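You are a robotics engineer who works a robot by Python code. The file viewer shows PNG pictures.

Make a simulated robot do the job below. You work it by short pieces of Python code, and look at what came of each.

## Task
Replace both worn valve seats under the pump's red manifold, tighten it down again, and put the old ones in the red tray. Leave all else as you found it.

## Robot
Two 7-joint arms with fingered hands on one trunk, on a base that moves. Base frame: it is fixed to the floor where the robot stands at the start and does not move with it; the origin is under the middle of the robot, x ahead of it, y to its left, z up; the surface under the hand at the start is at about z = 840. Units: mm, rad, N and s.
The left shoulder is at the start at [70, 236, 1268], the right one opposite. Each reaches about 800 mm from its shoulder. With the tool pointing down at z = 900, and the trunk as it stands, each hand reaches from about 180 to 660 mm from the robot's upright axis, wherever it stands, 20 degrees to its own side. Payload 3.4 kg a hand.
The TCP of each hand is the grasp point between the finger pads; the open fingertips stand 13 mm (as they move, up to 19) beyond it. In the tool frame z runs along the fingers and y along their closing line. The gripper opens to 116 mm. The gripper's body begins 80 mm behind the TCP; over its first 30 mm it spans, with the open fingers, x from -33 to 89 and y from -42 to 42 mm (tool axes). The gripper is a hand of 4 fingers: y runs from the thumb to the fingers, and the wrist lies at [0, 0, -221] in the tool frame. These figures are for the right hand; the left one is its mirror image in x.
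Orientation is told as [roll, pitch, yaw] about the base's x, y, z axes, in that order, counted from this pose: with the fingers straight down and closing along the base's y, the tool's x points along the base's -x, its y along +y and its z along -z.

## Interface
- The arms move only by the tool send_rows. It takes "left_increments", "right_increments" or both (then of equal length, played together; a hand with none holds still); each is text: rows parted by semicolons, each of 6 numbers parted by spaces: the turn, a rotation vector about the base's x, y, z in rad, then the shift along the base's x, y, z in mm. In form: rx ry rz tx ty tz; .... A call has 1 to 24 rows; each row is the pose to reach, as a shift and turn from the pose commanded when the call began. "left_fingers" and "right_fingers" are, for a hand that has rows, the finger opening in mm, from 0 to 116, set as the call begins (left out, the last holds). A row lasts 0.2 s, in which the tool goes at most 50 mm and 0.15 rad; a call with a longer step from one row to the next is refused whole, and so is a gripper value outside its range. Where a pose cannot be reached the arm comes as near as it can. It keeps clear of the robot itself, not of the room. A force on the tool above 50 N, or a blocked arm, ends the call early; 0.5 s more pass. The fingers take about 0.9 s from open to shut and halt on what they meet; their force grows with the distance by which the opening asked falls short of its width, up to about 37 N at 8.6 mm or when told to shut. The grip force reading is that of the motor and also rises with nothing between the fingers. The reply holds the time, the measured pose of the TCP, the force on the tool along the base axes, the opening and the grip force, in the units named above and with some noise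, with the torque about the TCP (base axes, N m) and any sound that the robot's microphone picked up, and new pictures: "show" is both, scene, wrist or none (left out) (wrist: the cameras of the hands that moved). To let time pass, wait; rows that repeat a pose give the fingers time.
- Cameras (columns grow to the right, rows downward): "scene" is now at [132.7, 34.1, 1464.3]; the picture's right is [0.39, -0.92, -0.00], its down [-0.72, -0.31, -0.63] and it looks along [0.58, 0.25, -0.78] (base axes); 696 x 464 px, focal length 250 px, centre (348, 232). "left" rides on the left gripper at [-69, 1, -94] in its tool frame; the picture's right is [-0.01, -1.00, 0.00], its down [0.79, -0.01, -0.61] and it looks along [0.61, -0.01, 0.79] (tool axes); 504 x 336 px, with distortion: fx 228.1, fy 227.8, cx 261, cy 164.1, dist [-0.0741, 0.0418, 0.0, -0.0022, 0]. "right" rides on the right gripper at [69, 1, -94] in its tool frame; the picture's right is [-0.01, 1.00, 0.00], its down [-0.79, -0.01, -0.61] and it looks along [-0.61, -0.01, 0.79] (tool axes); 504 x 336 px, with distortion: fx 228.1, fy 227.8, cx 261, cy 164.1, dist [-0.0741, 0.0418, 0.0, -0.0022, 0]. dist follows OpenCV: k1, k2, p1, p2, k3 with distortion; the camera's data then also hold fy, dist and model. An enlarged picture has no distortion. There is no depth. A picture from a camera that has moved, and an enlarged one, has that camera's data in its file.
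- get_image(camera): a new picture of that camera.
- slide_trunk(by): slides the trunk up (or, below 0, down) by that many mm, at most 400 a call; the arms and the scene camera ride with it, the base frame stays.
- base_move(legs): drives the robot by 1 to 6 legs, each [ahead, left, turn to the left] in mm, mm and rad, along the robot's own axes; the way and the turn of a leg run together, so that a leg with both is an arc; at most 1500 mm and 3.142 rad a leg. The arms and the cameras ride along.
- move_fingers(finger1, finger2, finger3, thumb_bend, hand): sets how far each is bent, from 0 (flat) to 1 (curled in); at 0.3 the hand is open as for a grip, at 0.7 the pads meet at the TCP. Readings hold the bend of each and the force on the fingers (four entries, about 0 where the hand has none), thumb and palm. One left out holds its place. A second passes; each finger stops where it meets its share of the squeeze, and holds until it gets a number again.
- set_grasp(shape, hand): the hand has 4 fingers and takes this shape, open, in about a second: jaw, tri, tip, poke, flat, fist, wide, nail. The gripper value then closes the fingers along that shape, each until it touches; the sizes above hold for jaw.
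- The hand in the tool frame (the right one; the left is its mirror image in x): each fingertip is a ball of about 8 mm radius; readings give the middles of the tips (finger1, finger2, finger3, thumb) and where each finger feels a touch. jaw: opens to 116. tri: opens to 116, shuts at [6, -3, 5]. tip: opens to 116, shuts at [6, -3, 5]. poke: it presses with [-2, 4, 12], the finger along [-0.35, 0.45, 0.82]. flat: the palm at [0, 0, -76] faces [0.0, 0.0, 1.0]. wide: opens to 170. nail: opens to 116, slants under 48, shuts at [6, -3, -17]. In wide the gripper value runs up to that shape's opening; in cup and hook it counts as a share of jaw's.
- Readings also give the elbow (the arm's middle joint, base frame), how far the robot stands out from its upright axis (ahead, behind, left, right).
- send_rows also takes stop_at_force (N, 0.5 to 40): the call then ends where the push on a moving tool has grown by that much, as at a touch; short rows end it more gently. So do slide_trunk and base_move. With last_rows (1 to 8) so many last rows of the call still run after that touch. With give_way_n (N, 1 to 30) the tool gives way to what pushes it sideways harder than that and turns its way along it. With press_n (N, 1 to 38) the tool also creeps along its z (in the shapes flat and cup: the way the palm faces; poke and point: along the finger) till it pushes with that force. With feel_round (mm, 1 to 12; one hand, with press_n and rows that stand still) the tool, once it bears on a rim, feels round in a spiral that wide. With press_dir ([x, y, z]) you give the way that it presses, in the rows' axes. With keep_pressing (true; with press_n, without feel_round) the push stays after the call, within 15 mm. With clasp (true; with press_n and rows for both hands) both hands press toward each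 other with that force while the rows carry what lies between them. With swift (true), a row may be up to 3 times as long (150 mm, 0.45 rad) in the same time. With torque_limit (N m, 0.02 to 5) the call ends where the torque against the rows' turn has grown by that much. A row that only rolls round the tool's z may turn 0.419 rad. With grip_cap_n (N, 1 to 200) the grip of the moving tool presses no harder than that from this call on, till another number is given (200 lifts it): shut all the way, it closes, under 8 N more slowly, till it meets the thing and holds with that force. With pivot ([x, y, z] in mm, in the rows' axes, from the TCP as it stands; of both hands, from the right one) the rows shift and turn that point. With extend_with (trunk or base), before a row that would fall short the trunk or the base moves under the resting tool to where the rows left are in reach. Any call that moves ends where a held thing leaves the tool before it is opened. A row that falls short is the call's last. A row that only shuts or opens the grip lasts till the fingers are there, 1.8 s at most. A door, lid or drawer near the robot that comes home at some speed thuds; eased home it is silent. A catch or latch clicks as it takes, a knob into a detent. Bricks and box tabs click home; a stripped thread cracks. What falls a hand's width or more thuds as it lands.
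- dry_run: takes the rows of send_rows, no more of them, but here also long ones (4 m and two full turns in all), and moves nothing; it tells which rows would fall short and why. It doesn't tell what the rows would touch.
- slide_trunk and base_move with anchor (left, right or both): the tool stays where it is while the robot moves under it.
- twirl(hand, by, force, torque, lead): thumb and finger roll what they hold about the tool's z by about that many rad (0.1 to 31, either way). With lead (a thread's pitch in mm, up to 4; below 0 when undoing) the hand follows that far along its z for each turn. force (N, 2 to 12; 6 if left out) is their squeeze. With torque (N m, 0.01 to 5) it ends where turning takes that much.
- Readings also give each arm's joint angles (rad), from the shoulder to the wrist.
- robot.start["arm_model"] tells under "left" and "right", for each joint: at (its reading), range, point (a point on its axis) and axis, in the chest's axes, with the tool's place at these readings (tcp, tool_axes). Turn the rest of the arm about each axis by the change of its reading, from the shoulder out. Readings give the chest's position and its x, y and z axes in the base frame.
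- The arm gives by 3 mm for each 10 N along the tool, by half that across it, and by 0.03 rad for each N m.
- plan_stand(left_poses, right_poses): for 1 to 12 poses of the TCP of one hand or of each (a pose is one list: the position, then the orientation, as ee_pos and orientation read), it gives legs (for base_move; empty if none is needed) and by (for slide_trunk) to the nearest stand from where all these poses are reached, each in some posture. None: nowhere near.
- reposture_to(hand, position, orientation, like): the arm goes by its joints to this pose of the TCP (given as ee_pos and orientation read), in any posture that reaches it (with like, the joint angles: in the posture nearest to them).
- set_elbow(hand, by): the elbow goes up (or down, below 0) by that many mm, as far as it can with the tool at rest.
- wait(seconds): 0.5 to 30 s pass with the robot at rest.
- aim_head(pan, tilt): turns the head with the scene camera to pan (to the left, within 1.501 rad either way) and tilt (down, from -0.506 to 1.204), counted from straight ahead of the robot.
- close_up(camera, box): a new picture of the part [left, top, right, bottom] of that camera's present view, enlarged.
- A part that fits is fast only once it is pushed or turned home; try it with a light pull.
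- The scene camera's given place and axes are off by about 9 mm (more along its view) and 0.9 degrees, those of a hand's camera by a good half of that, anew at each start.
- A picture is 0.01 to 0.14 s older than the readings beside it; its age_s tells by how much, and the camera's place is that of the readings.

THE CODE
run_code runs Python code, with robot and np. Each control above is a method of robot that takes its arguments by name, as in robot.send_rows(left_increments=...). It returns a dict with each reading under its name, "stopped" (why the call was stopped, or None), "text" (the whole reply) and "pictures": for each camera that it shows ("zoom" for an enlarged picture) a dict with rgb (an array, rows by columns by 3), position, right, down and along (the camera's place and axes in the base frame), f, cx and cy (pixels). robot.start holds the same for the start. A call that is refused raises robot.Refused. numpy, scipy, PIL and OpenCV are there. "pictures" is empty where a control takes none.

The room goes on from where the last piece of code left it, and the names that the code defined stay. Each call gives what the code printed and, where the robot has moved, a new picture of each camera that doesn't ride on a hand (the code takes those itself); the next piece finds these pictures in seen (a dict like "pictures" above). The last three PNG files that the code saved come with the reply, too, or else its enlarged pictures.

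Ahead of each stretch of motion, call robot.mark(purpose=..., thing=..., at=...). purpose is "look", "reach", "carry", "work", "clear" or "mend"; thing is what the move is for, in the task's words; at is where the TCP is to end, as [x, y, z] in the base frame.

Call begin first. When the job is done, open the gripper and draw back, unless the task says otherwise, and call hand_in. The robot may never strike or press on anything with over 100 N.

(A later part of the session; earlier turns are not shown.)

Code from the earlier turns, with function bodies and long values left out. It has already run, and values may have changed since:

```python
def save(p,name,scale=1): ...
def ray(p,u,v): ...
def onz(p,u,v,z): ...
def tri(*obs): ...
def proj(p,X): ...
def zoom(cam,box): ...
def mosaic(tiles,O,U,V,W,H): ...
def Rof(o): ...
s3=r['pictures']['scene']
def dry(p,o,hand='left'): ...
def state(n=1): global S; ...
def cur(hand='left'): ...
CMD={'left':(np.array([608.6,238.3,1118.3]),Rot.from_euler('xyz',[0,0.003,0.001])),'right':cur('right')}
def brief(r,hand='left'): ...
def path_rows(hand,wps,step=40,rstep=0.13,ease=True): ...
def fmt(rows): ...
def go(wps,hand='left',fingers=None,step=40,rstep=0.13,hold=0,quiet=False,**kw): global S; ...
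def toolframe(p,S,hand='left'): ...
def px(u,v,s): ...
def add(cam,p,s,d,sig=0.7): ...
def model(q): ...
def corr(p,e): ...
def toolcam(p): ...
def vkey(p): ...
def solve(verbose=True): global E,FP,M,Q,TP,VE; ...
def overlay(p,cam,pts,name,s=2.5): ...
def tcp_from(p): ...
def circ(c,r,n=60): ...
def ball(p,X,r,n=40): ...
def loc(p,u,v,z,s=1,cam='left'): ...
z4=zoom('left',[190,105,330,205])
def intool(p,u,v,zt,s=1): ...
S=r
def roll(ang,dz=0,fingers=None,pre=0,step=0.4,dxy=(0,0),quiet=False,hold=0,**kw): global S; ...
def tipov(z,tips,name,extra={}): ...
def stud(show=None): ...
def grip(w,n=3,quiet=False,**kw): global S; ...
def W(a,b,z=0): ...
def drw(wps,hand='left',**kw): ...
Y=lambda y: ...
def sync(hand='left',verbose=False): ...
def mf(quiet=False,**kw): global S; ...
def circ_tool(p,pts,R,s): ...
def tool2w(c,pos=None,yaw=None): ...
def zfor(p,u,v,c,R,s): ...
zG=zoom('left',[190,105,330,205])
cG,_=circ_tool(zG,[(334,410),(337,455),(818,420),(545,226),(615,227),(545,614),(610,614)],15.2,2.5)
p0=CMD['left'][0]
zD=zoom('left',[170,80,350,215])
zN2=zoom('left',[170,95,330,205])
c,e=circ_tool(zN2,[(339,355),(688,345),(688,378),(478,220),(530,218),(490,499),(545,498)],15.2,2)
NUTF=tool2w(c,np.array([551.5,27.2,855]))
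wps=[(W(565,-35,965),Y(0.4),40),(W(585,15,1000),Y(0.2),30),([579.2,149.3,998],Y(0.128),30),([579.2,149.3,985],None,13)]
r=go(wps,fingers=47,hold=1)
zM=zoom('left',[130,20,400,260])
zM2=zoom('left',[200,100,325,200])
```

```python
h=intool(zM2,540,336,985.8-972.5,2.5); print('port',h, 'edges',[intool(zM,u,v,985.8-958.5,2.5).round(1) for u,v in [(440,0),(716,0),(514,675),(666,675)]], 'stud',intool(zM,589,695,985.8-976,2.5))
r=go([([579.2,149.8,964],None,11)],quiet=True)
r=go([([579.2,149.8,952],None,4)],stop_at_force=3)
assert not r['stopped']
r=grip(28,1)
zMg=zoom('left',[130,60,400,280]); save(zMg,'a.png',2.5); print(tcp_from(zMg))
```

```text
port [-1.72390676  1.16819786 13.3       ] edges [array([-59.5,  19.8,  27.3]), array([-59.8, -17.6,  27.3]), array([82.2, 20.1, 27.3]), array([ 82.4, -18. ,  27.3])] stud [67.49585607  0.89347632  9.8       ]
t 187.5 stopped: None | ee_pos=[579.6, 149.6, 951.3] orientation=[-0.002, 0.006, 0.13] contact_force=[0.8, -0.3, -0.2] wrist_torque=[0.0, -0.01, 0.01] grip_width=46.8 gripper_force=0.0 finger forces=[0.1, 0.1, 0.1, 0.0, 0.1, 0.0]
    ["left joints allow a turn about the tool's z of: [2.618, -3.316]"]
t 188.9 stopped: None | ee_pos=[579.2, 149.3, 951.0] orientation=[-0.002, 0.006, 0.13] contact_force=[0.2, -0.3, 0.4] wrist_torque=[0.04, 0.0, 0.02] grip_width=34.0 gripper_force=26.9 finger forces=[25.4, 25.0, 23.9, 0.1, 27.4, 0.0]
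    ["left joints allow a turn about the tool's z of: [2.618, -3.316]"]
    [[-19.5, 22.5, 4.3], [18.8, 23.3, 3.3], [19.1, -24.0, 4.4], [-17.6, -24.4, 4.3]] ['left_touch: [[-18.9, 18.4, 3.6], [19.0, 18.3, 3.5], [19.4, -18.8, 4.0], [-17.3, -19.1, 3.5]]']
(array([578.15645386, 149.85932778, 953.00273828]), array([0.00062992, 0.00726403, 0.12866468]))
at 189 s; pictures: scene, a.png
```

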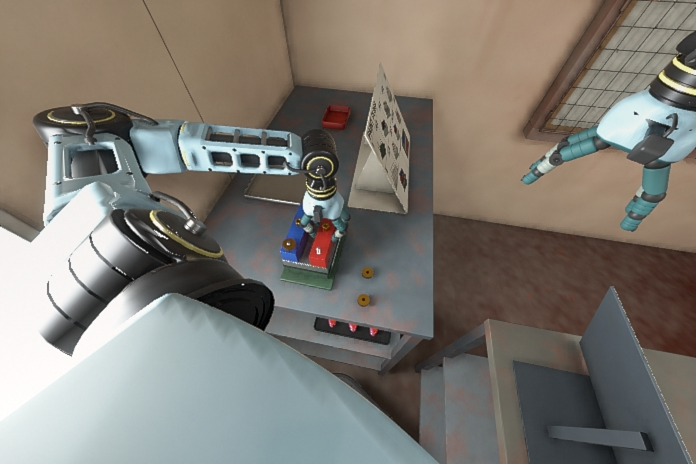

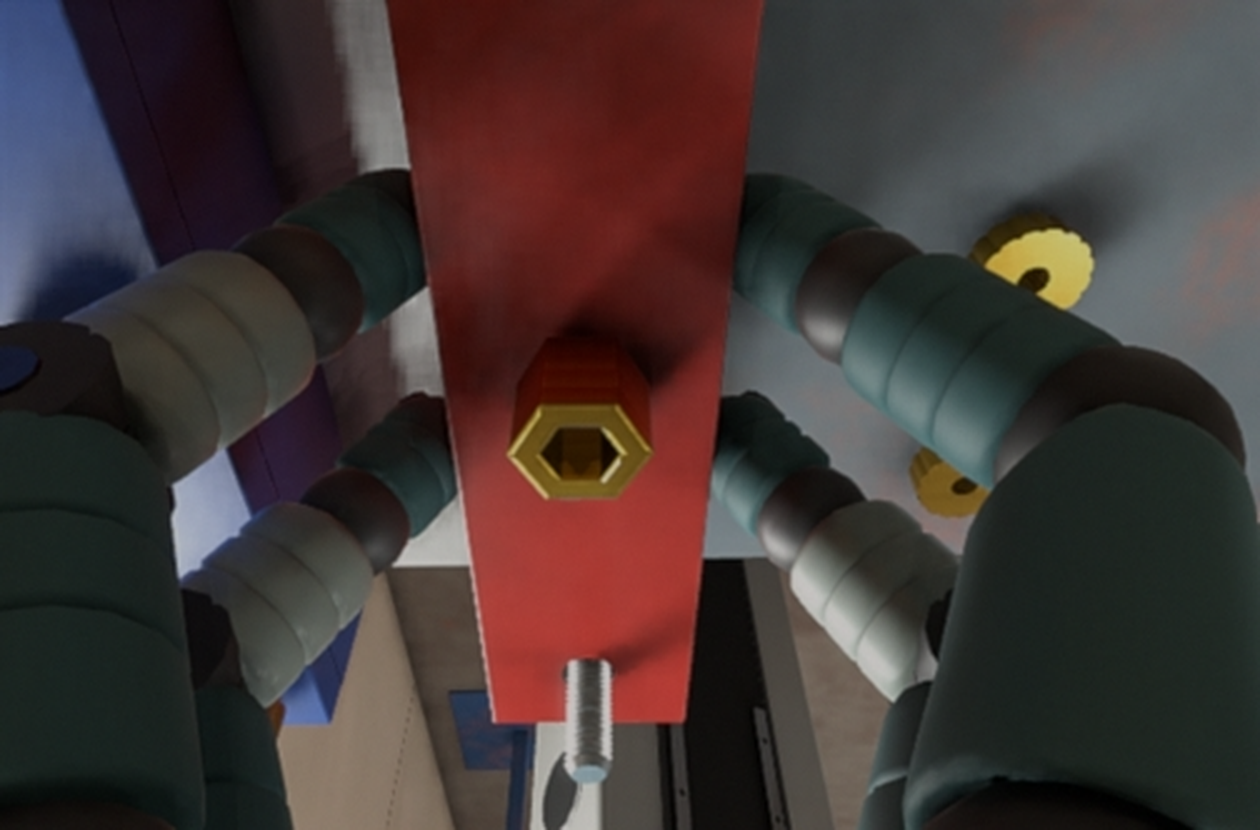

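```python
MAN_GRIP=(CMD['left'][0].copy(),np.array(S['left_ee_pos']))
robot.mark(purpose='carry',thing='red manifold',at=W(640,-150,876).round().tolist())
r=go([([579.2,149.8,1022],None,4)],stop_at_force=14); print(r['left_fingertips'],r['left_joint angles'])
zMl=zoom('left',[130,60,400,280]); save(zMl,'a.png',2)
save(zoom('scene',[280,170,370,280]),'b.png',2)
```

```text
t 192.9 stopped: None | ee_pos=[579.2, 150.4, 1020.3] orientation=[-0.002, 0.006, 0.13] contact_force=[0.0, -0.2, -5.7] wrist_torque=[0.01, 0.01, -0.01] grip_width=34.1 gripper_force=26.9 finger forces=[24.7, 24.7, 23.7, 0.0, 25.6, 0.0]
    ["left joints allow a turn about the tool's z of: [2.618, -3.316]"]
[[-19.5, 22.5, 4.3], [18.8, 23.3, 3.3], [19.1, -24.0, 4.4], [-17.6, -24.4, 4.3]] [0.494, 1.576, -0.578, 2.243, -1.614, 1.501, -0.374]
at 193 s; pictures: scene, a.png, b.png
```

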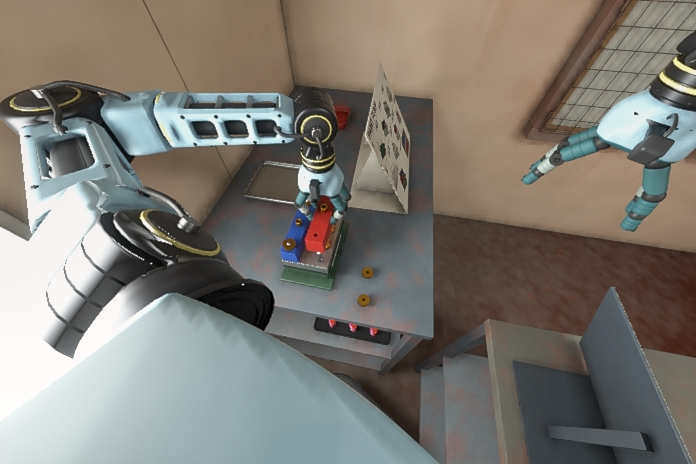

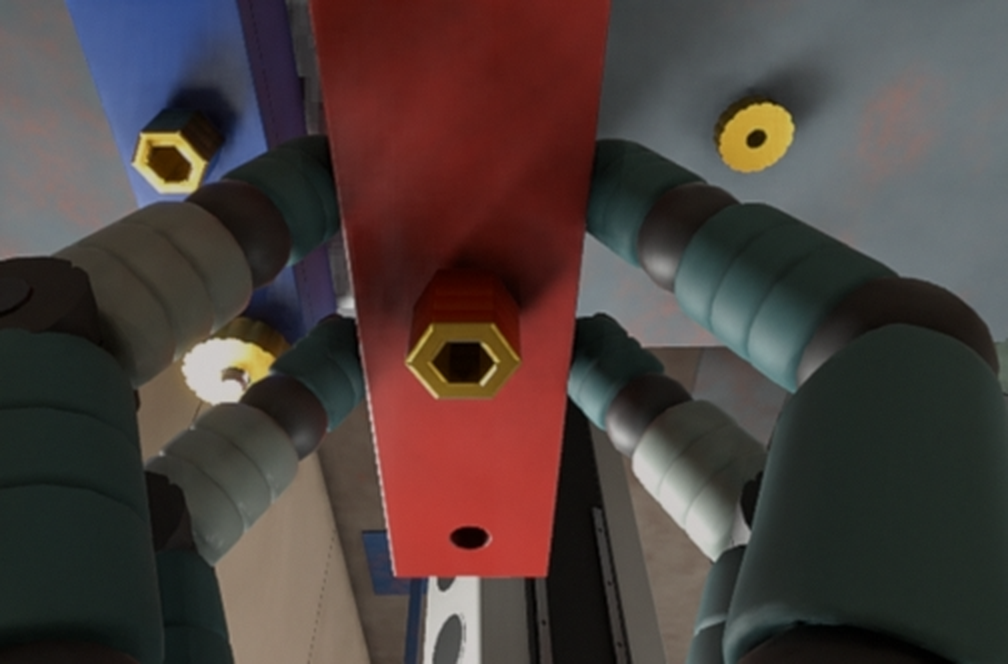

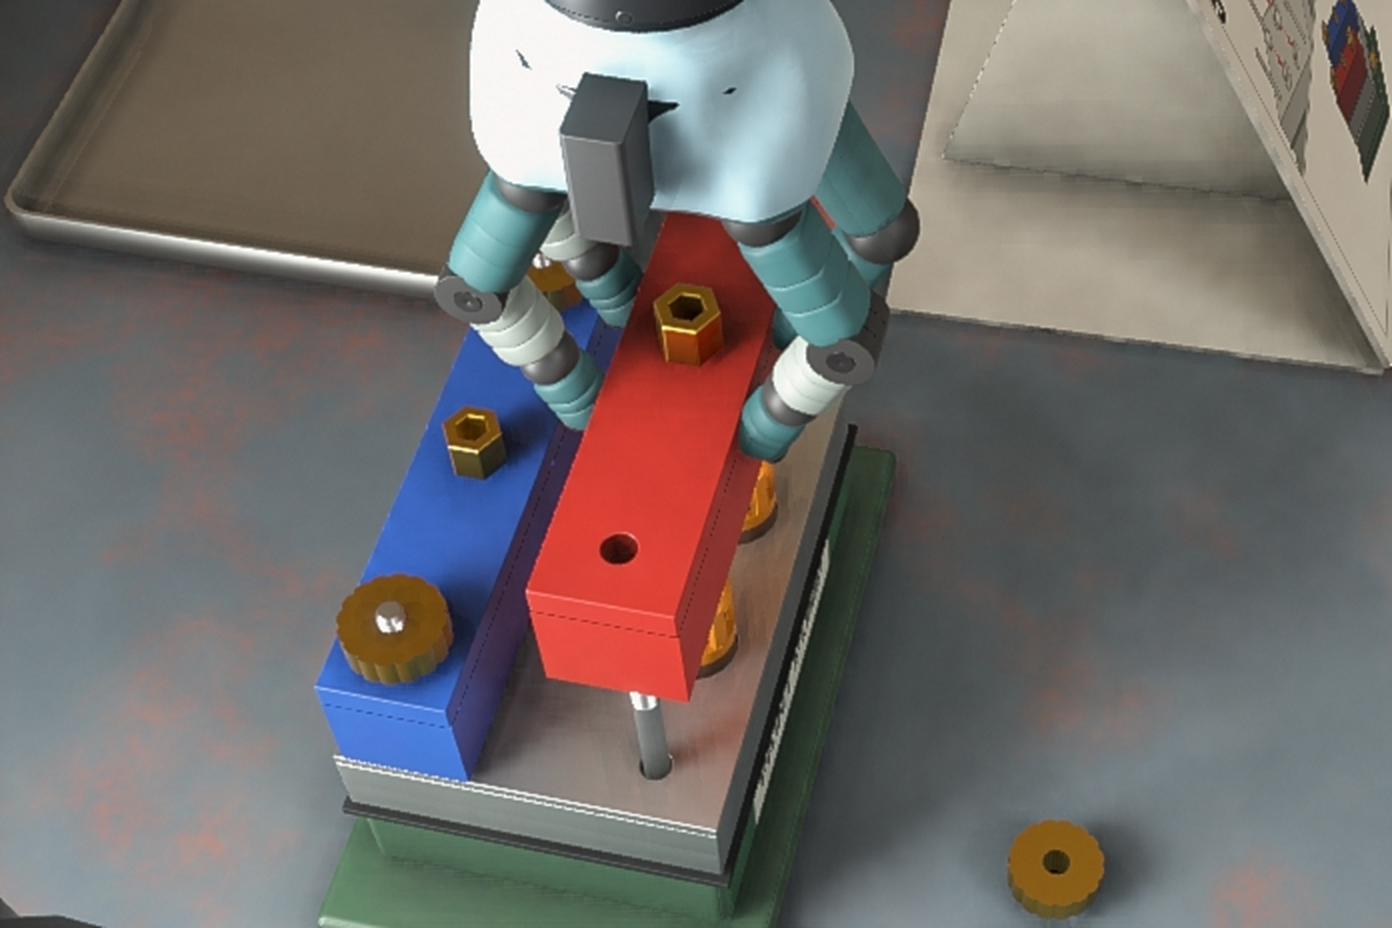

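```python
def AB(p): 
    c,s=np.cos(0.13),np.sin(0.13); return np.array([c*p[0]+s*p[1],-s*p[0]+c*p[1],p[2]]).round(1)
ps=corr(s3,E['scene'])
print([AB(onz(ps,u/2,v/2,842)) for u,v in [(865,676),(866,420),(815,427),(697,414),(540,615)]])
wps=[(W(600,20,1022),None,28),(W(620,-90,1000),None,35),(W(630,-145,940),None,35),(W(630,-148,886),None,20)]
t=drw(wps); print(t)
assert 'every row' in t
r=go(wps); print(r['left_elbow'])
assert not r['stopped']
r=go([(W(630,-148,866),None,2.5)],stop_at_force=5); CMD['left']=(CMD['left'][0],Y(0.128)); sync(verbose=True)
zMd=zoom('left',[130,60,400,280]); save(zMd,'a.png',2)
```

```text
[array([ 424. , -217.5,  842. ]), array([ 823. , -214.2,  842. ]), array([ 790.8, -134.4,  842. ]), array([778.2,  55.7, 842. ]), array([413.2, 178.2, 842. ])]
every row is in reach
left fingertips at the last pose, as now bent (base frame): [[660.0, -40.0, 882.0], [622.0, -44.0, 882.0], [628.0, -92.0, 882.0], [665.0, -87.0, 882.0]]
t 195.8 stopped: None | ee_pos=[645.5, -65.3, 886.3] orientation=[-0.001, 0.008, 0.13] contact_force=[-0.7, 0.1, -4.3] wrist_torque=[0.01, -0.01, -0.02] grip_width=34.0 gripper_force=26.7 finger forces=[24.6, 24.9, 23.9, 0.0, 25.7, 0.0]
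    ["left joints allow a turn about the tool's z of: [2.793, -3.665]"]
[504.0, 206.6, 1121.0]
t 197.6 stopped: stopped in row 7 (left hand): the force on the tool changed by as much as was asked; the commanded pose now lies on the row's line, as far along as the tool got | ee_pos=[644.0, -64.9, 874.8] orientation=[-0.001, 0.008, 0.13] contact_force=[-0.2, -0.6, -2.8] wrist_torque=[0.01, 0.07, 0.01] grip_width=34.1 gripper_force=26.9 finger forces=[24.8, 24.7, 24.5, 0.0, 25.7, 0.0]
    ["left joints allow a turn about the tool's z of: [2.793, -3.665]", "stopped in row 7 (left hand): the force on the tool changed by as much as was asked; the commanded pose now lies on the row's line, as far along as the tool got"]
cmd est [643.99 -65.01 876.15] had [644.  -64.9 874.8]
at 198 s; pictures: scene, a.png
```

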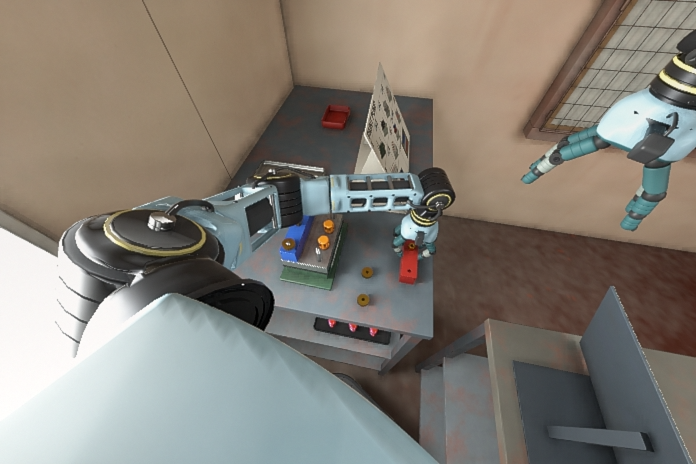

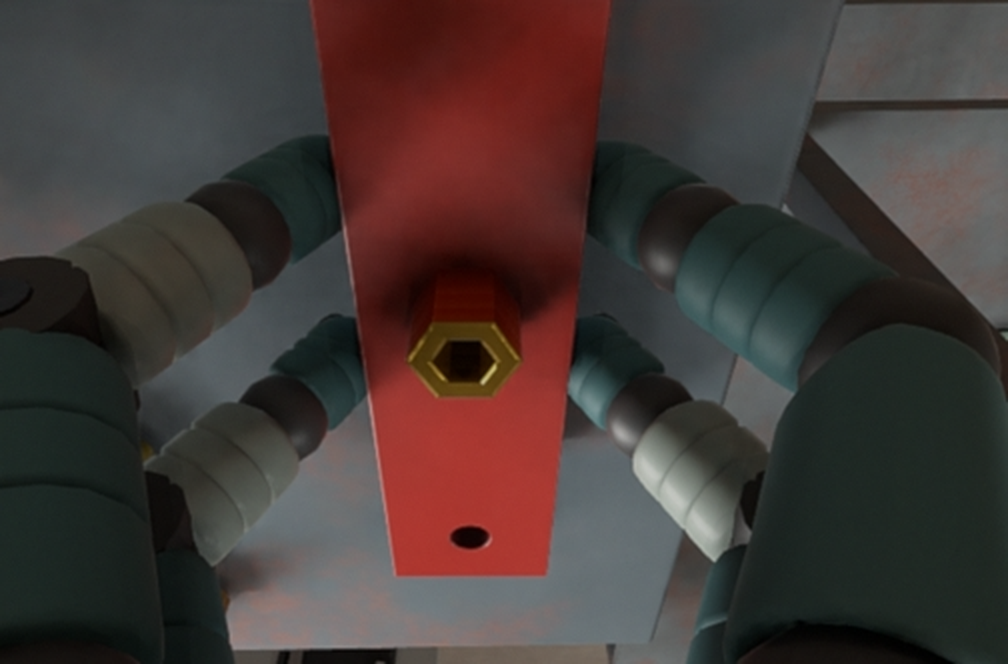

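```python
robot.mark(purpose='clear',thing='red manifold',at=W(630,-148,920).round().tolist())
p0=CMD['left'][0]
r=go([(p0+[0,0,-0.7],)],fingers=47,hold=2)
MAN_PARK=(CMD['left'][0].copy(),np.array(S['left_ee_pos'])); print(MAN_PARK)
zMp=zoom('left',[130,60,400,280]); save(zMp,'a.png',2)
zv=zoom('scene',[305,212,350,262]); save(zv,'b.png',2.5)
```

```text
t 198.9 stopped: None | ee_pos=[644.9, -65.5, 875.1] orientation=[-0.002, 0.006, 0.13] contact_force=[-0.2, 0.2, -0.7] wrist_torque=[-0.01, 0.03, 0.0] grip_width=46.8 gripper_force=0.1 finger forces=[0.0, 0.0, 0.1, 0.1, 0.0, 0.0]
    ["left joints allow a turn about the tool's z of: [2.793, -3.665]"]
(array([643.98822217, -65.00844825, 875.45      ]), array([644.9, -65.5, 875.1]))
at 199 s; pictures: scene, a.png, b.png
```

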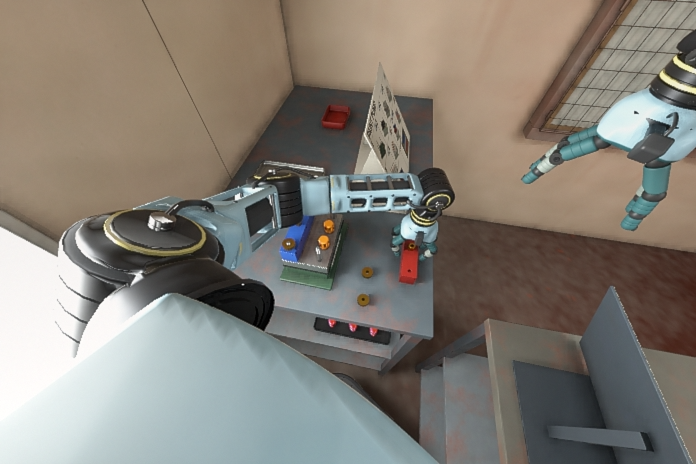

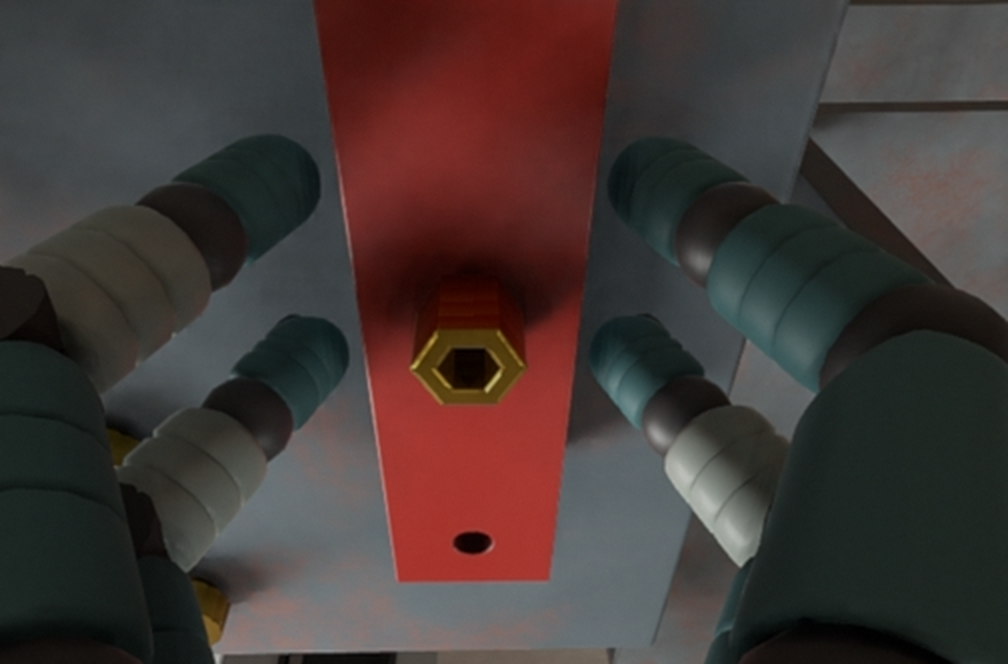

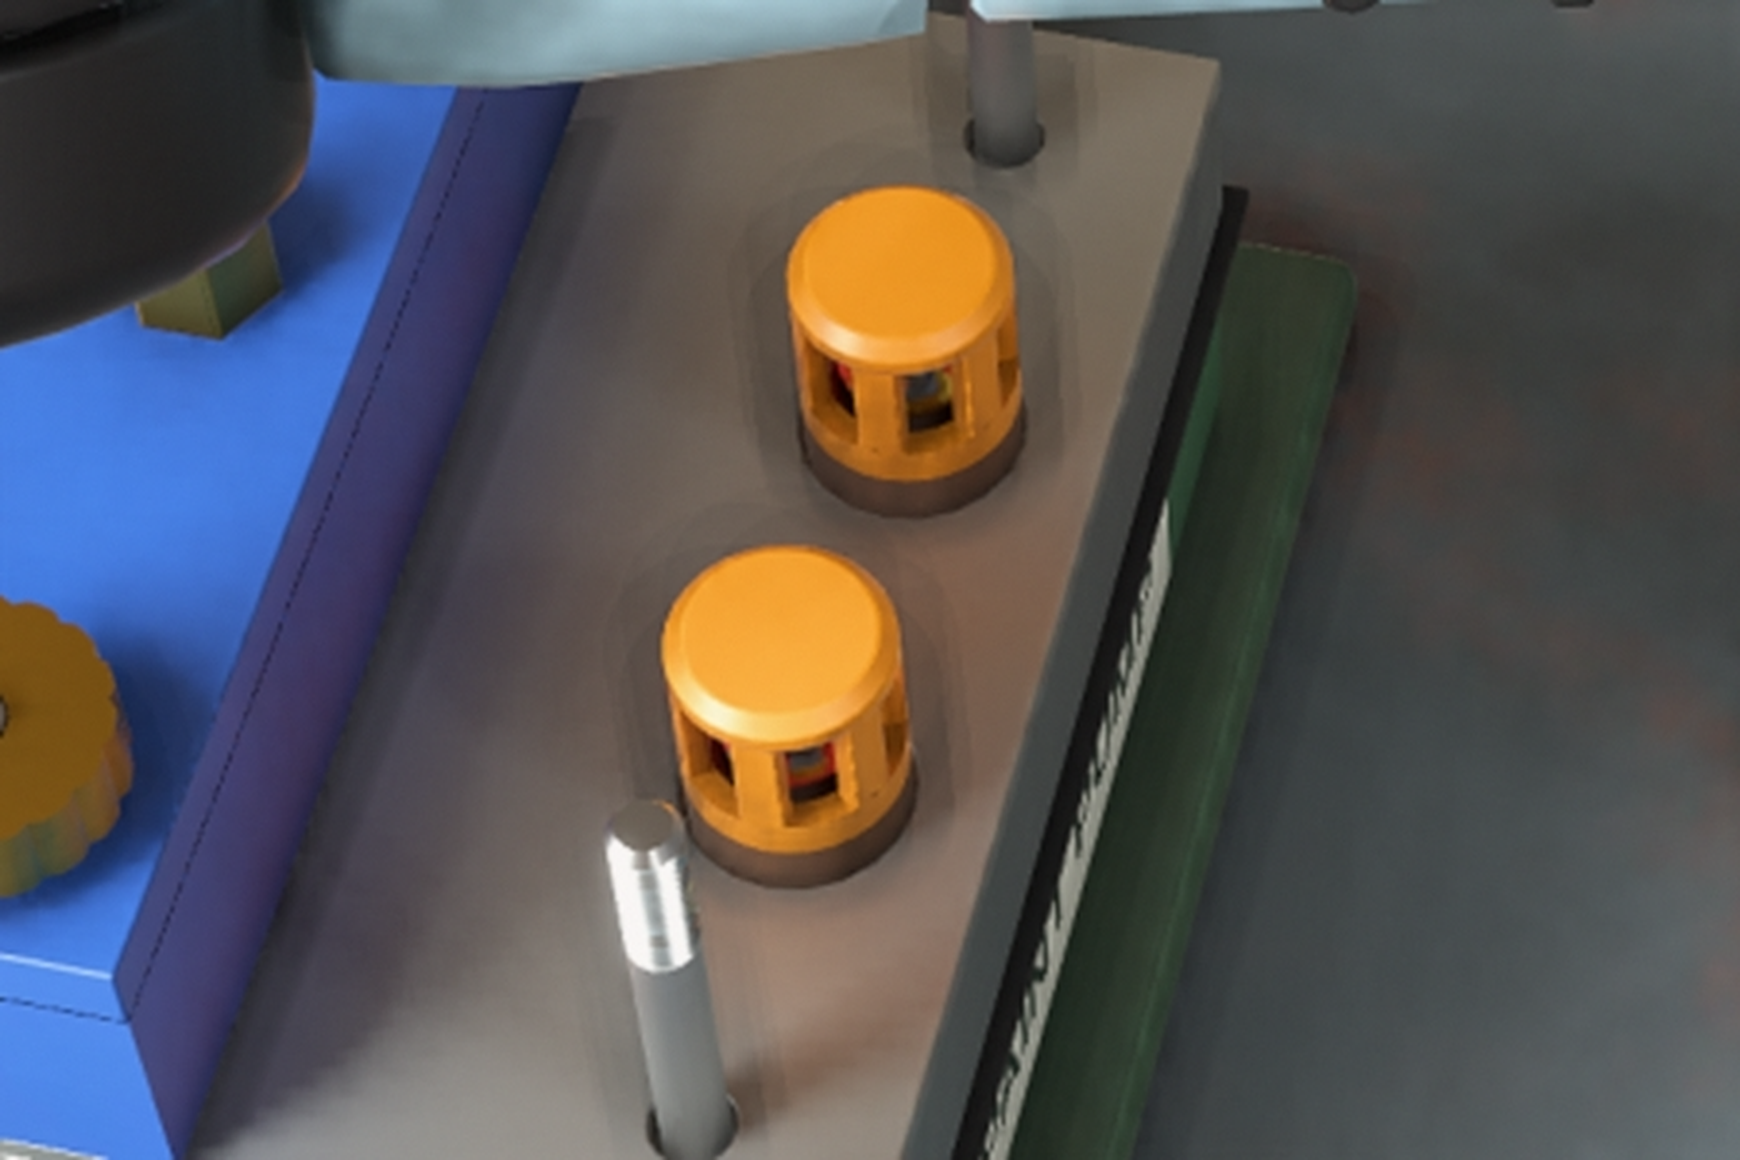

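```python
pv=corr(zv,E['scene'])
RNxy=np.array([512.1,141.0]); RFxy=np.array([646.8,158.3])
def onplane(p,u,v,s,n,d):
    o,dd=ray(p,*px(u,v,s)); return o+dd*(d-o@n)/(dd@n)
print('stud top',onz(pv,*px(643,826,2.5),976),'holes',onz(pv,*px(692,1125,2.5),919.5),onz(pv,*px(1004,138,2.5),919.5))
for z in (945,948,951,954): print(z,onz(pv,*px(781,630,2.5),z).round(1),onz(pv,*px(900,262,2.5),z).round(1),np.linalg.norm(onz(pv,*px(662,650,2.5),z-2)-onz(pv,*px(901,650,2.5),z-2)))
print('seat front',onz(pv,*px(797,887,2.5),919.5),onz(pv,*px(912,516,2.5),919.5))
print(np.linalg.norm(onz(pv,*px(683,790,2.5),922)-onz(pv,*px(916,780,2.5),922)))
```

```text
stud top [513.70362655 141.65584157 976.        ] holes [512.34372537 141.2974643  919.5       ] [647.31463753 158.8561304  919.5       ]
945 [558.1 148.2 945. ] [608.1 154.7 945. ] 25.35216641250507
948 [556.3 147.2 948. ] [606.  153.7 948. ] 25.203439100419
951 [554.5 146.2 951. ] [603.9 152.6 951. ] 25.054711788332934
954 [552.7 145.2 954. ] [601.8 151.6 954. ] 24.905984476246836
seat front [543.07894257 142.12999159 919.5       ] [592.76714071 148.70210451 919.5       ]
25.281558147464125
at 199 s; pictures: none, as the robot has not moved
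```

```python
zh=zoom('left',[20,80,500,336]); save(zh,'a.png',3)
def onx(p,u,v,x,s): return onplane(corr(toolcam(p),E['left']),u,v,s,np.array([1.,0,0]),x).round(1)
print('y31.5 distal joints',onx(zM,275,412,-19,2.5),onx(zM,885,405,-19,2.5),onx(zM,335,615,19,2.5),onx(zM,835,610,19,2.5))
print('y21',onx(z4,1115,255,-19,2.5),onx(z4,110,765,19,2.5),onx(z4,1035,755,19,2.5))
```

```text
y31.5 distal joints [-19.   39.2 -12.7] [-19.  -38.9 -10.9] [ 19.   40.2 -11.8] [ 19.  -39.4 -11. ]
y21 [-19.  -29.  -10.3] [ 19.   30.2 -10.8] [ 19.  -30.1 -10.2]
at 199 s; pictures: a.png
```

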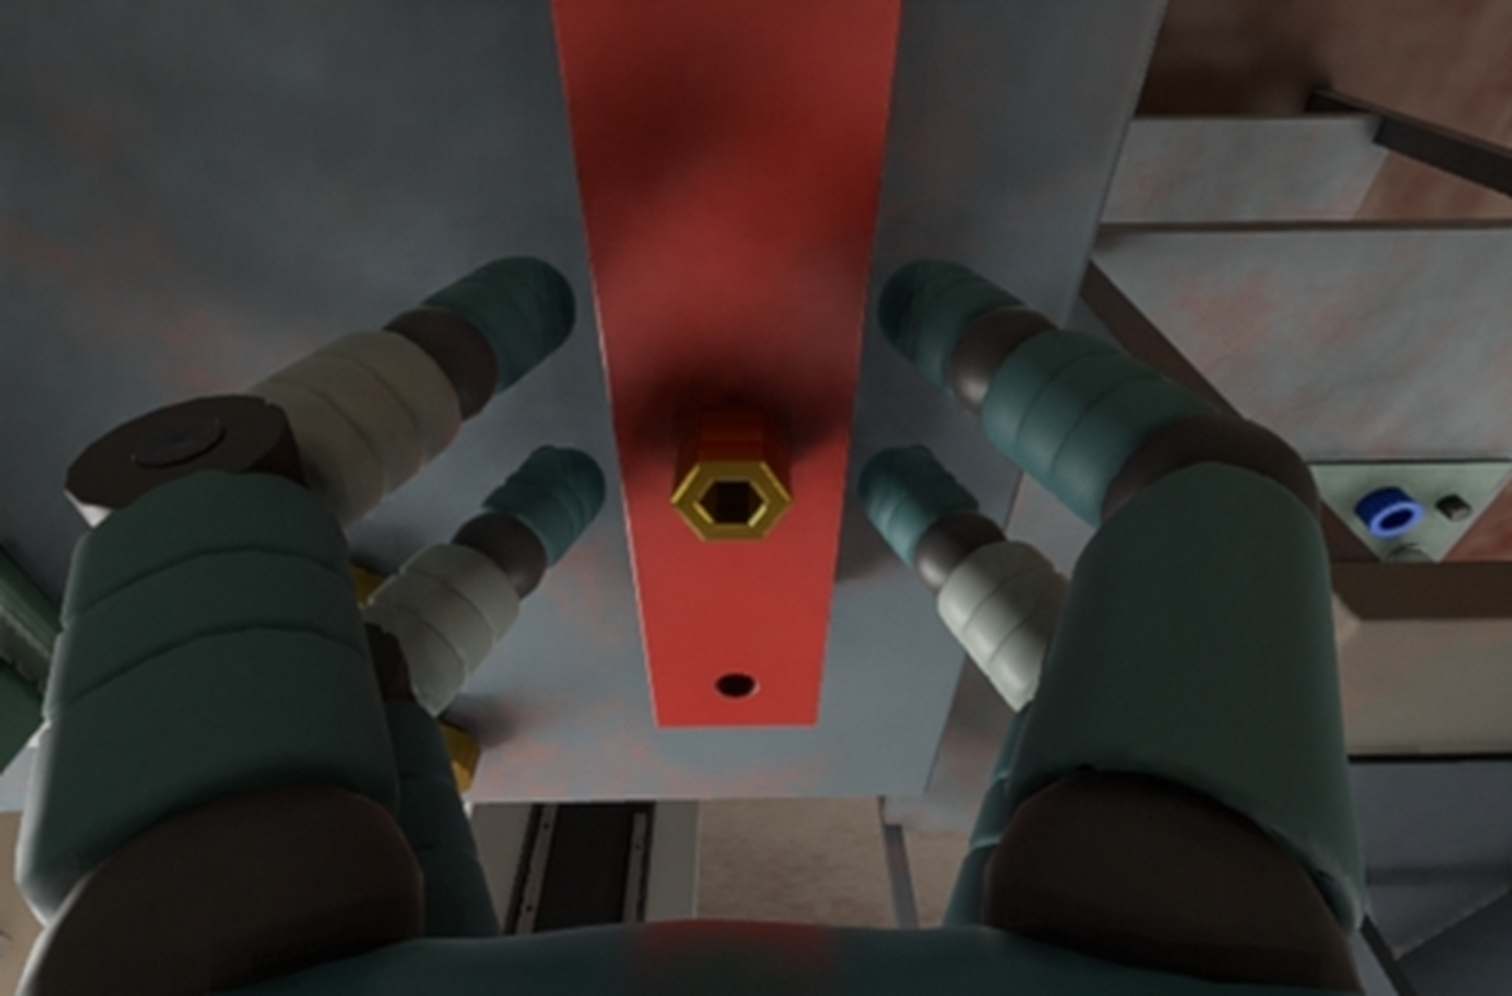

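```python
print(onx(zh,178,440,-30,3),onx(zh,1205,505,-19,3),onx(zh,230,925,-19,3),onx(zh,1165,905,-19,3))
Kk=onx(zh,178,440,-30,3)
def finger_pts(y,side,x):
    # planar 3-link finger; y = tip distance from the middle
    T=np.array([y,4.5]); B=np.array([32.,-76]); L1=46.; L2=45.
    d=T-B; D=np.linalg.norm(d); a=(L1*L1-L2*L2+D*D)/(2*D); h=np.sqrt(max(L1*L1-a*a,0))
    K=B+a*d/D+h*np.array([d[1],-d[0]])/D
    out=[]
    for t in np.linspace(0,1,12): q=T+(K-T)*t; out.append([x,side*q[0],q[1],8+2.2*t+(2.5 if t==1 else 0)])
    for t in np.linspace(0.1,1,8): q=K+(B-K)*t; out.append([x,side*q[0],q[1],11.5])
    return np.array(out)
print(finger_pts(31.5,1,-19)[[0,4,11]],finger_pts(21,1,-19)[[0,4,11]],finger_pts(66,1,-19)[[0,4,11]])
```

```text
[-30.   50.2 -43.9] [-19.  -51.8 -41.1] [-19.   30.  -79.4] [-19.  -29.4 -78.9]
[[-19.          31.5          4.5          8.        ]
 [-19.          39.30385192  -9.88292356   8.8       ]
 [-19.          52.96059279 -35.0530398   12.7       ]] [[-19.          21.           4.5          8.        ]
 [-19.          30.35503269  -8.92579452   8.8       ]
 [-19.          46.7263399  -32.42093492  12.7       ]] [[-19.          66.           4.5          8.        ]
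 [-19.          64.14450661 -11.75809765   8.8       ]
 [-19.          60.89739318 -40.20976855  12.7       ]]
at 199 s; pictures: none, as the robot has not moved
```

```python
def finger_pts(y,side,x):
    T=np.array([y,4.5]); B=np.array([30.,-79]); L1=42.5; L2=50.4
    d=T-B; D=np.linalg.norm(d); a=(L1*L1-L2*L2+D*D)/(2*D); h=np.sqrt(max(L1*L1-a*a,0))
    K=B+a*d/D+h*np.array([d[1],-d[0]])/D
    out=[]
    for t in np.linspace(0,1,12): q=T+(K-T)*t; out.append([x,side*q[0],q[1],8+2.2*t+(2.5 if t==1 else 0)])
    for t in np.linspace(0.1,1,8): q=K+(B-K)*t; out.append([x,side*q[0],q[1],11.5])
    return np.array(out)
def dcyl(P,a,b,r,z0,z1):
    dr=np.hypot(P[:,0]-a,P[:,1]-b)-r; dz=np.maximum(z0-P[:,2],P[:,2]-z1)
    return np.where((dr>0)&(dz>0),np.hypot(dr,dz),np.maximum(dr,dz))-P[:,3]
def dbox(P,lo,hi):
    q=np.maximum(np.array(lo)-P[:,:3],P[:,:3]-np.array(hi)); return np.linalg.norm(np.maximum(q,0),axis=1)+np.minimum(q.max(1),0)-P[:,3]
def clearance(a0,th,ztip,yp,yf,other_top,px_=-19):
    R=Rof([0,0,th]); F=np.vstack([finger_pts(yp,s,px_) for s in (1,-1)]+[finger_pts(yf,s,-px_) for s in (1,-1)])
    tcp=np.array([a0,0,ztip+4.5])-R@np.array([px_,0,0])
    P=np.hstack([tcp+F[:,:3]@R.T,F[:,3:]])
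    d={'sn':dcyl(P,-68,0,4,900,976),'sf':dcyl(P,68,0,4,900,976),'blue':dbox(P,[-85,51.2,900],[85,89,958.5]),'bn':dcyl(P,-68,70,15.3,958,976),'bf':dcyl(P,68,70,15.3,958,976),'bp':dcyl(P,0,70,9,958,973),'oth':dcyl(P,-a0,0,12.5,900,other_top)}
    k=min(d,key=lambda k:d[k].min()); return round(float(d[k].min()),1),k
for name,zt_,yp,yf,ot in (('cage',941,26,26,950.5),('cage closed free',941,26,5,950.5),('seat',927.5,25,25,926),('seat closed free',927.5,25,5,926),('seat mid free',927.5,25,14,926)):
    for a0 in (-25,25):
        print(name,a0,[(d,)+clearance(a0,np.radians(d),zt_,yp,yf,ot) for d in range(-180,180,10) if clearance(a0,np.radians(d),zt_,yp,yf,ot)[0]>1.5])
```

```text
cage -25 [(-180, 5.6, 'blue'), (10, 4.5, 'bn'), (60, 3.3, 'sn')]
cage 25 [(0, 5.6, 'blue'), (120, 3.3, 'sf'), (170, 4.5, 'bf')]
cage closed free -25 [(120, 6.6, 'oth'), (130, 3.5, 'oth')]
cage closed free 25 [(50, 3.5, 'oth'), (60, 6.6, 'oth')]
seat -25 [(60, 2.9, 'sn'), (120, 1.8, 'oth')]
seat 25 [(60, 1.8, 'oth'), (120, 2.9, 'sf')]
seat closed free -25 [(120, 7.3, 'sn'), (130, 10.0, 'oth'), (140, 4.6, 'oth')]
seat closed free 25 [(40, 4.6, 'oth'), (50, 10.0, 'oth'), (60, 7.3, 'sf')]
seat mid free -25 [(120, 7.3, 'sn'), (130, 3.2, 'oth')]
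seat mid free 25 [(50, 3.2, 'oth'), (60, 7.3, 'sf')]
at 199 s; pictures: none, as the robot has not moved
```

```python
for a0,rng in ((-25,range(116,136,2)),(25,range(46,66,2))):
    print(a0,[(d,clearance(a0,np.radians(d),942,26,6,950.5),clearance(a0,np.radians(d),927.5,25,6,926)) for d in rng])
VN=np.array([554.7,146.5]); VF=np.array([604.3,152.9])
YN=0.128+np.radians(124); YF=0.128+np.radians(56)
PX=-19.0
def tcp_for(xy,z,yaw):
    return np.array([xy[0],xy[1],z])-Rof([0,0,yaw])@np.array([PX,0,0])
robot.mark(purpose='reach',thing='far valve cage',at=tcp_for(VF,946,YF).round().tolist())
p0=CMD['left'][0]
r=go([(p0+[0,0,42],None,21)],quiet=True)
wps=[(W(625,-90,975),Y(0.45),40),(tcp_for(VF,1000,YF)+[0,-35,0],Y(0.95),40),(tcp_for(VF,996,YF),Y(YF),25)]
r=go(wps,fingers=36)
r=mf(finger2=0.715,finger3=0.715,finger1=0.57,thumb_bend=0.57)
r=go([(tcp_for(VF,970,YF),None,13)],hold=1)
zc1=zoom('left',[170,50,360,180]); save(zc1,'a.png',2.5); print(tcp_from(zc1))
```

```text
-25 [(116, (4.9, 'oth'), (4.3, 'sn')), (118, (5.8, 'oth'), (5.8, 'sn')), (120, (6.8, 'oth'), (7.3, 'sn')), (122, (7.8, 'oth'), (8.8, 'sn')), (124, (6.8, 'oth'), (10.3, 'sn')), (126, (5.7, 'oth'), (11.4, 'oth')), (128, (4.4, 'oth'), (10.4, 'oth')), (130, (3.2, 'oth'), (9.2, 'oth')), (132, (2.0, 'oth'), (8.1, 'oth')), (134, (0.9, 'oth'), (6.9, 'oth'))]
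25 [(46, (0.9, 'oth'), (6.9, 'oth')), (48, (2.0, 'oth'), (8.1, 'oth')), (50, (3.2, 'oth'), (9.2, 'oth')), (52, (4.4, 'oth'), (10.4, 'oth')), (54, (5.7, 'oth'), (11.4, 'oth')), (56, (6.8, 'oth'), (10.3, 'sf')), (58, (7.8, 'oth'), (8.8, 'sf')), (60, (6.8, 'oth'), (7.3, 'sf')), (62, (5.8, 'oth'), (5.8, 'sf')), (64, (4.9, 'oth'), (4.3, 'sf'))]
t 202.2 stopped: None | ee_pos=[595.2, 135.9, 998.0] orientation=[-0.002, 0.003, 1.109] contact_force=[0.0, 0.2, -0.2] wrist_torque=[0.0, 0.01, 0.0] grip_width=35.4 gripper_force=0.0 finger forces=[0.0, 0.0, 0.0, 0.0, 0.0, 0.0]
    ["left joints allow a turn about the tool's z of: [3.491, -2.269]"]
t 203.2 stopped: None | ee_pos=[595.1, 136.2, 997.9] orientation=[0.0, 0.003, 1.107] contact_force=[0.2, 1.1, 0.8] wrist_torque=[0.0, -0.02, 0.0] grip_width=41.6 gripper_force=0.0 finger forces=[0.1, 0.1, 0.0, 0.2, 0.0, 0.0]
    [[-18.9, 27.9, 5.4], [19.1, 7.1, 3.7], [18.8, -6.8, 4.7], [-19.1, -29.0, 5.4]] [0.56, 0.71, 0.71, 0.56] []
t 204.2 stopped: None | ee_pos=[595.1, 137.0, 972.4] orientation=[0.0, 0.003, 1.107] contact_force=[-0.7, 0.3, -0.1] wrist_torque=[0.0, -0.02, 0.02] grip_width=41.4 gripper_force=0.2 finger forces=[0.1, 0.1, 0.0, 0.0, 0.1, 0.0]
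    ["left joints allow a turn about the tool's z of: [3.491, -2.443]"]
(array([595.73965964, 137.35399928, 972.047746  ]), array([0.00148653, 0.00215775, 1.10486671]))
at 204 s; pictures: scene, a.png
```

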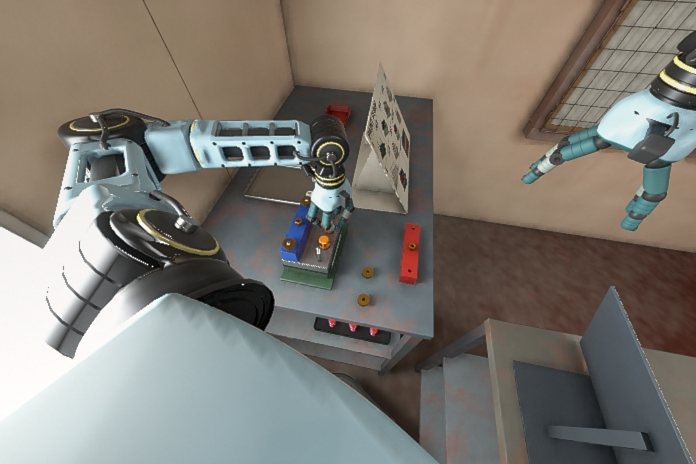

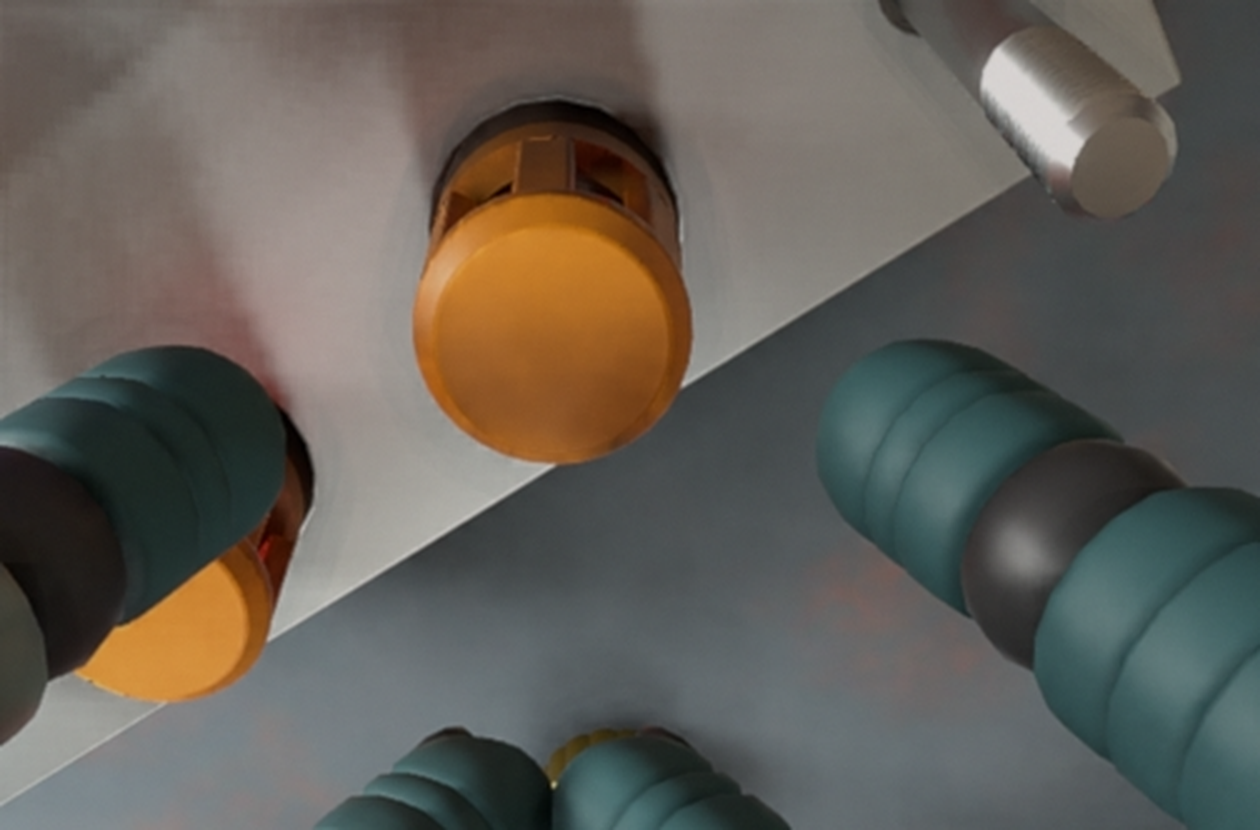

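```python
for R in (12,12.25,12.5):
    c,e=circ_tool(zc1,[(414,318),(692,325),(550,192),(460,228),(645,225)],R,2.5); print(R,c.round(2),e.round(2),tool2w(c).round(1))
c,e=circ_tool(zc1,[(1071,178),(1169,158),(1130,117),(1112,219)],2.9,2.5); print('stud',c,tool2w(c), tool2w(intool(zc1,1121,168,972.2-976,2.5)))
for z in (919,920,921):
    P=np.array([intool(zc1,u,v,972.2-z,2.5) for u,v in [(431,212),(452,150),(500,110),(555,96),(620,115),(665,165),(682,220)]])
    A_=np.c_[2*P[:,:2],np.ones(len(P))]; s=np.linalg.lstsq(A_,(P[:,:2]**2).sum(1),rcond=None)[0]; print('well',z,s[:2].round(2),np.sqrt(s[2]+s[0]**2+s[1]**2).round(2))
```

```text
12 [-21.39   0.11  21.86] [ 0.08 -0.07  0.02 -0.13  0.09] [604.5 156.1 950.5]
12.25 [-20.38   0.16  24.31] [ 0.08 -0.07  0.02 -0.13  0.09] [604.  155.2 948. ]
12.5 [-19.37   0.21  26.76] [ 0.08 -0.07  0.02 -0.14  0.1 ] [603.5 154.3 945.6]
stud [-67.16706289  -1.32633723 -95.76910234] [ 626.46157215  196.73493273 1067.96717049] [646.87119845 159.23449012 976.07088074]
well 919 [-19.81   0.37] 13.1
well 920 [-20.15   0.36] 13.01
well 921 [-20.49   0.34] 12.93
at 204 s; pictures: none, as the robot has not moved
```

```python
def tshift(dx,dy,yaw): return (Rof([0,0,yaw])@np.array([dx,dy,0]))
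pF=tcp_for(VF,945,YF)+tshift(-1.1,0,YF)
r=go([(pF+[0,0,12],None,13),(pF,None,4)],stop_at_force=3)
assert not r['stopped']
r=mf(finger1=0.635,thumb_bend=0.635)
zc2=zoom('left',[190,80,330,180]); save(zc2,'a.png',2); print(tcp_from(zc2))
```

```text
t 205.9 stopped: None | ee_pos=[595.6, 136.8, 944.4] orientation=[0.0, 0.002, 1.107] contact_force=[0.2, 0.7, -0.3] wrist_torque=[0.02, 0.02, -0.02] grip_width=41.4 gripper_force=0.0 finger forces=[0.0, 0.0, 0.1, 0.0, 0.0, 0.0]
    ["left joints allow a turn about the tool's z of: [3.491, -2.443]"]
t 207.3 stopped: None | ee_pos=[596.0, 136.9, 944.0] orientation=[0.0, 0.003, 1.107] contact_force=[-0.5, 0.4, 0.5] wrist_torque=[0.0, -0.02, 0.02] grip_width=21.7 gripper_force=3.7 finger forces=[3.6, 0.0, 0.0, 0.1, 3.5, 0.1]
    [[-18.2, 19.2, 4.7], [19.1, 7.1, 3.7], [18.8, -6.8, 4.7], [-18.2, -18.6, 3.9]] [0.63, 0.7, 0.71, 0.62] ['left_touch: [[-17.7, 13.1, 4.3], -, -, [-17.8, -12.4, 4.3]]']
(array([596.11230153, 136.66065306, 945.550565  ]), array([0.00182063, 0.00363389, 1.1043378 ]))
at 207 s; pictures: scene, a.png
```

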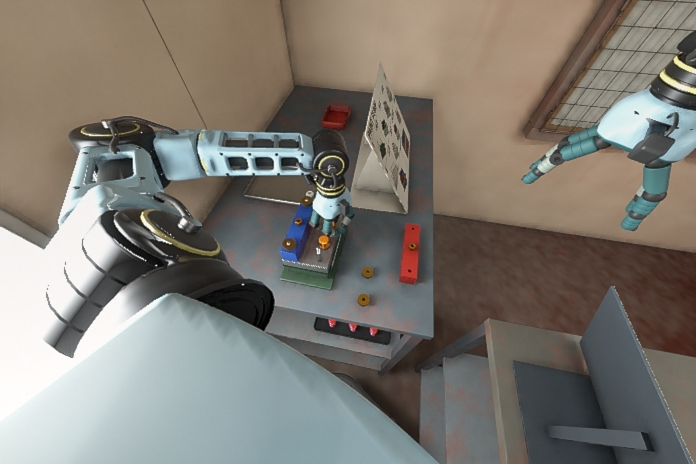

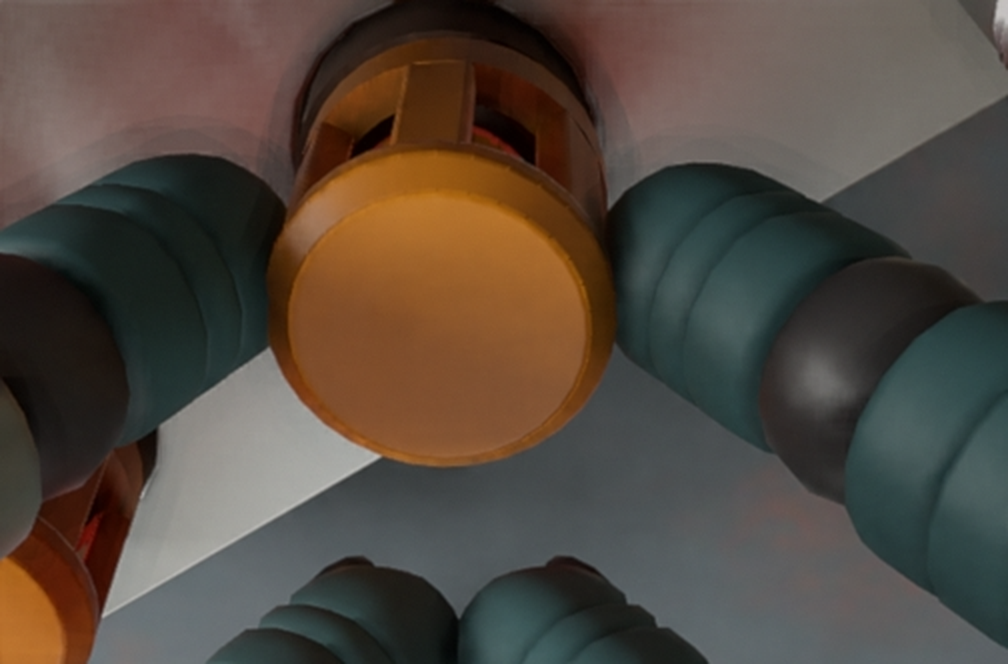

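```python
CAGE_F_PICK=(CMD['left'][0].copy(),np.array(S['left_ee_pos']))
cc2,e=circ_tool(zc2,[(267,290),(614,295),(440,143),(330,183),(555,185)],12.2,2); print(cc2,e.round(2))
robot.mark(purpose='carry',thing='far valve cage',at=tcp_for(W(700,-35),862,YF).round().tolist())
r=go([(pF+[0,0,28],None,4)],stop_at_force=3); print(r['left_fingertips'])
zc3=zoom('left',[190,50,330,180]); save(zc3,'a.png',2)
save(zoom('scene',[305,195,360,262]),'b.png',2)
```

```text
[-18.97837655   1.02146458  -2.19344306] [ 0.09 -0.05  0.15 -0.2   0.01]
t 209.1 stopped: None | ee_pos=[597.1, 135.4, 972.2] orientation=[0.0, 0.002, 1.107] contact_force=[-0.1, 0.2, -1.3] wrist_torque=[0.01, 0.0, -0.01] grip_width=21.8 gripper_force=3.8 finger forces=[3.7, 0.0, 0.0, 0.0, 3.7, 0.0]
    ["left joints allow a turn about the tool's z of: [3.491, -2.443]"]
[[-19.2, 18.5, 4.0], [19.1, 7.1, 3.7], [18.8, -6.8, 4.7], [-19.3, -18.8, 5.1]]
at 209 s; pictures: scene, a.png, b.png
```

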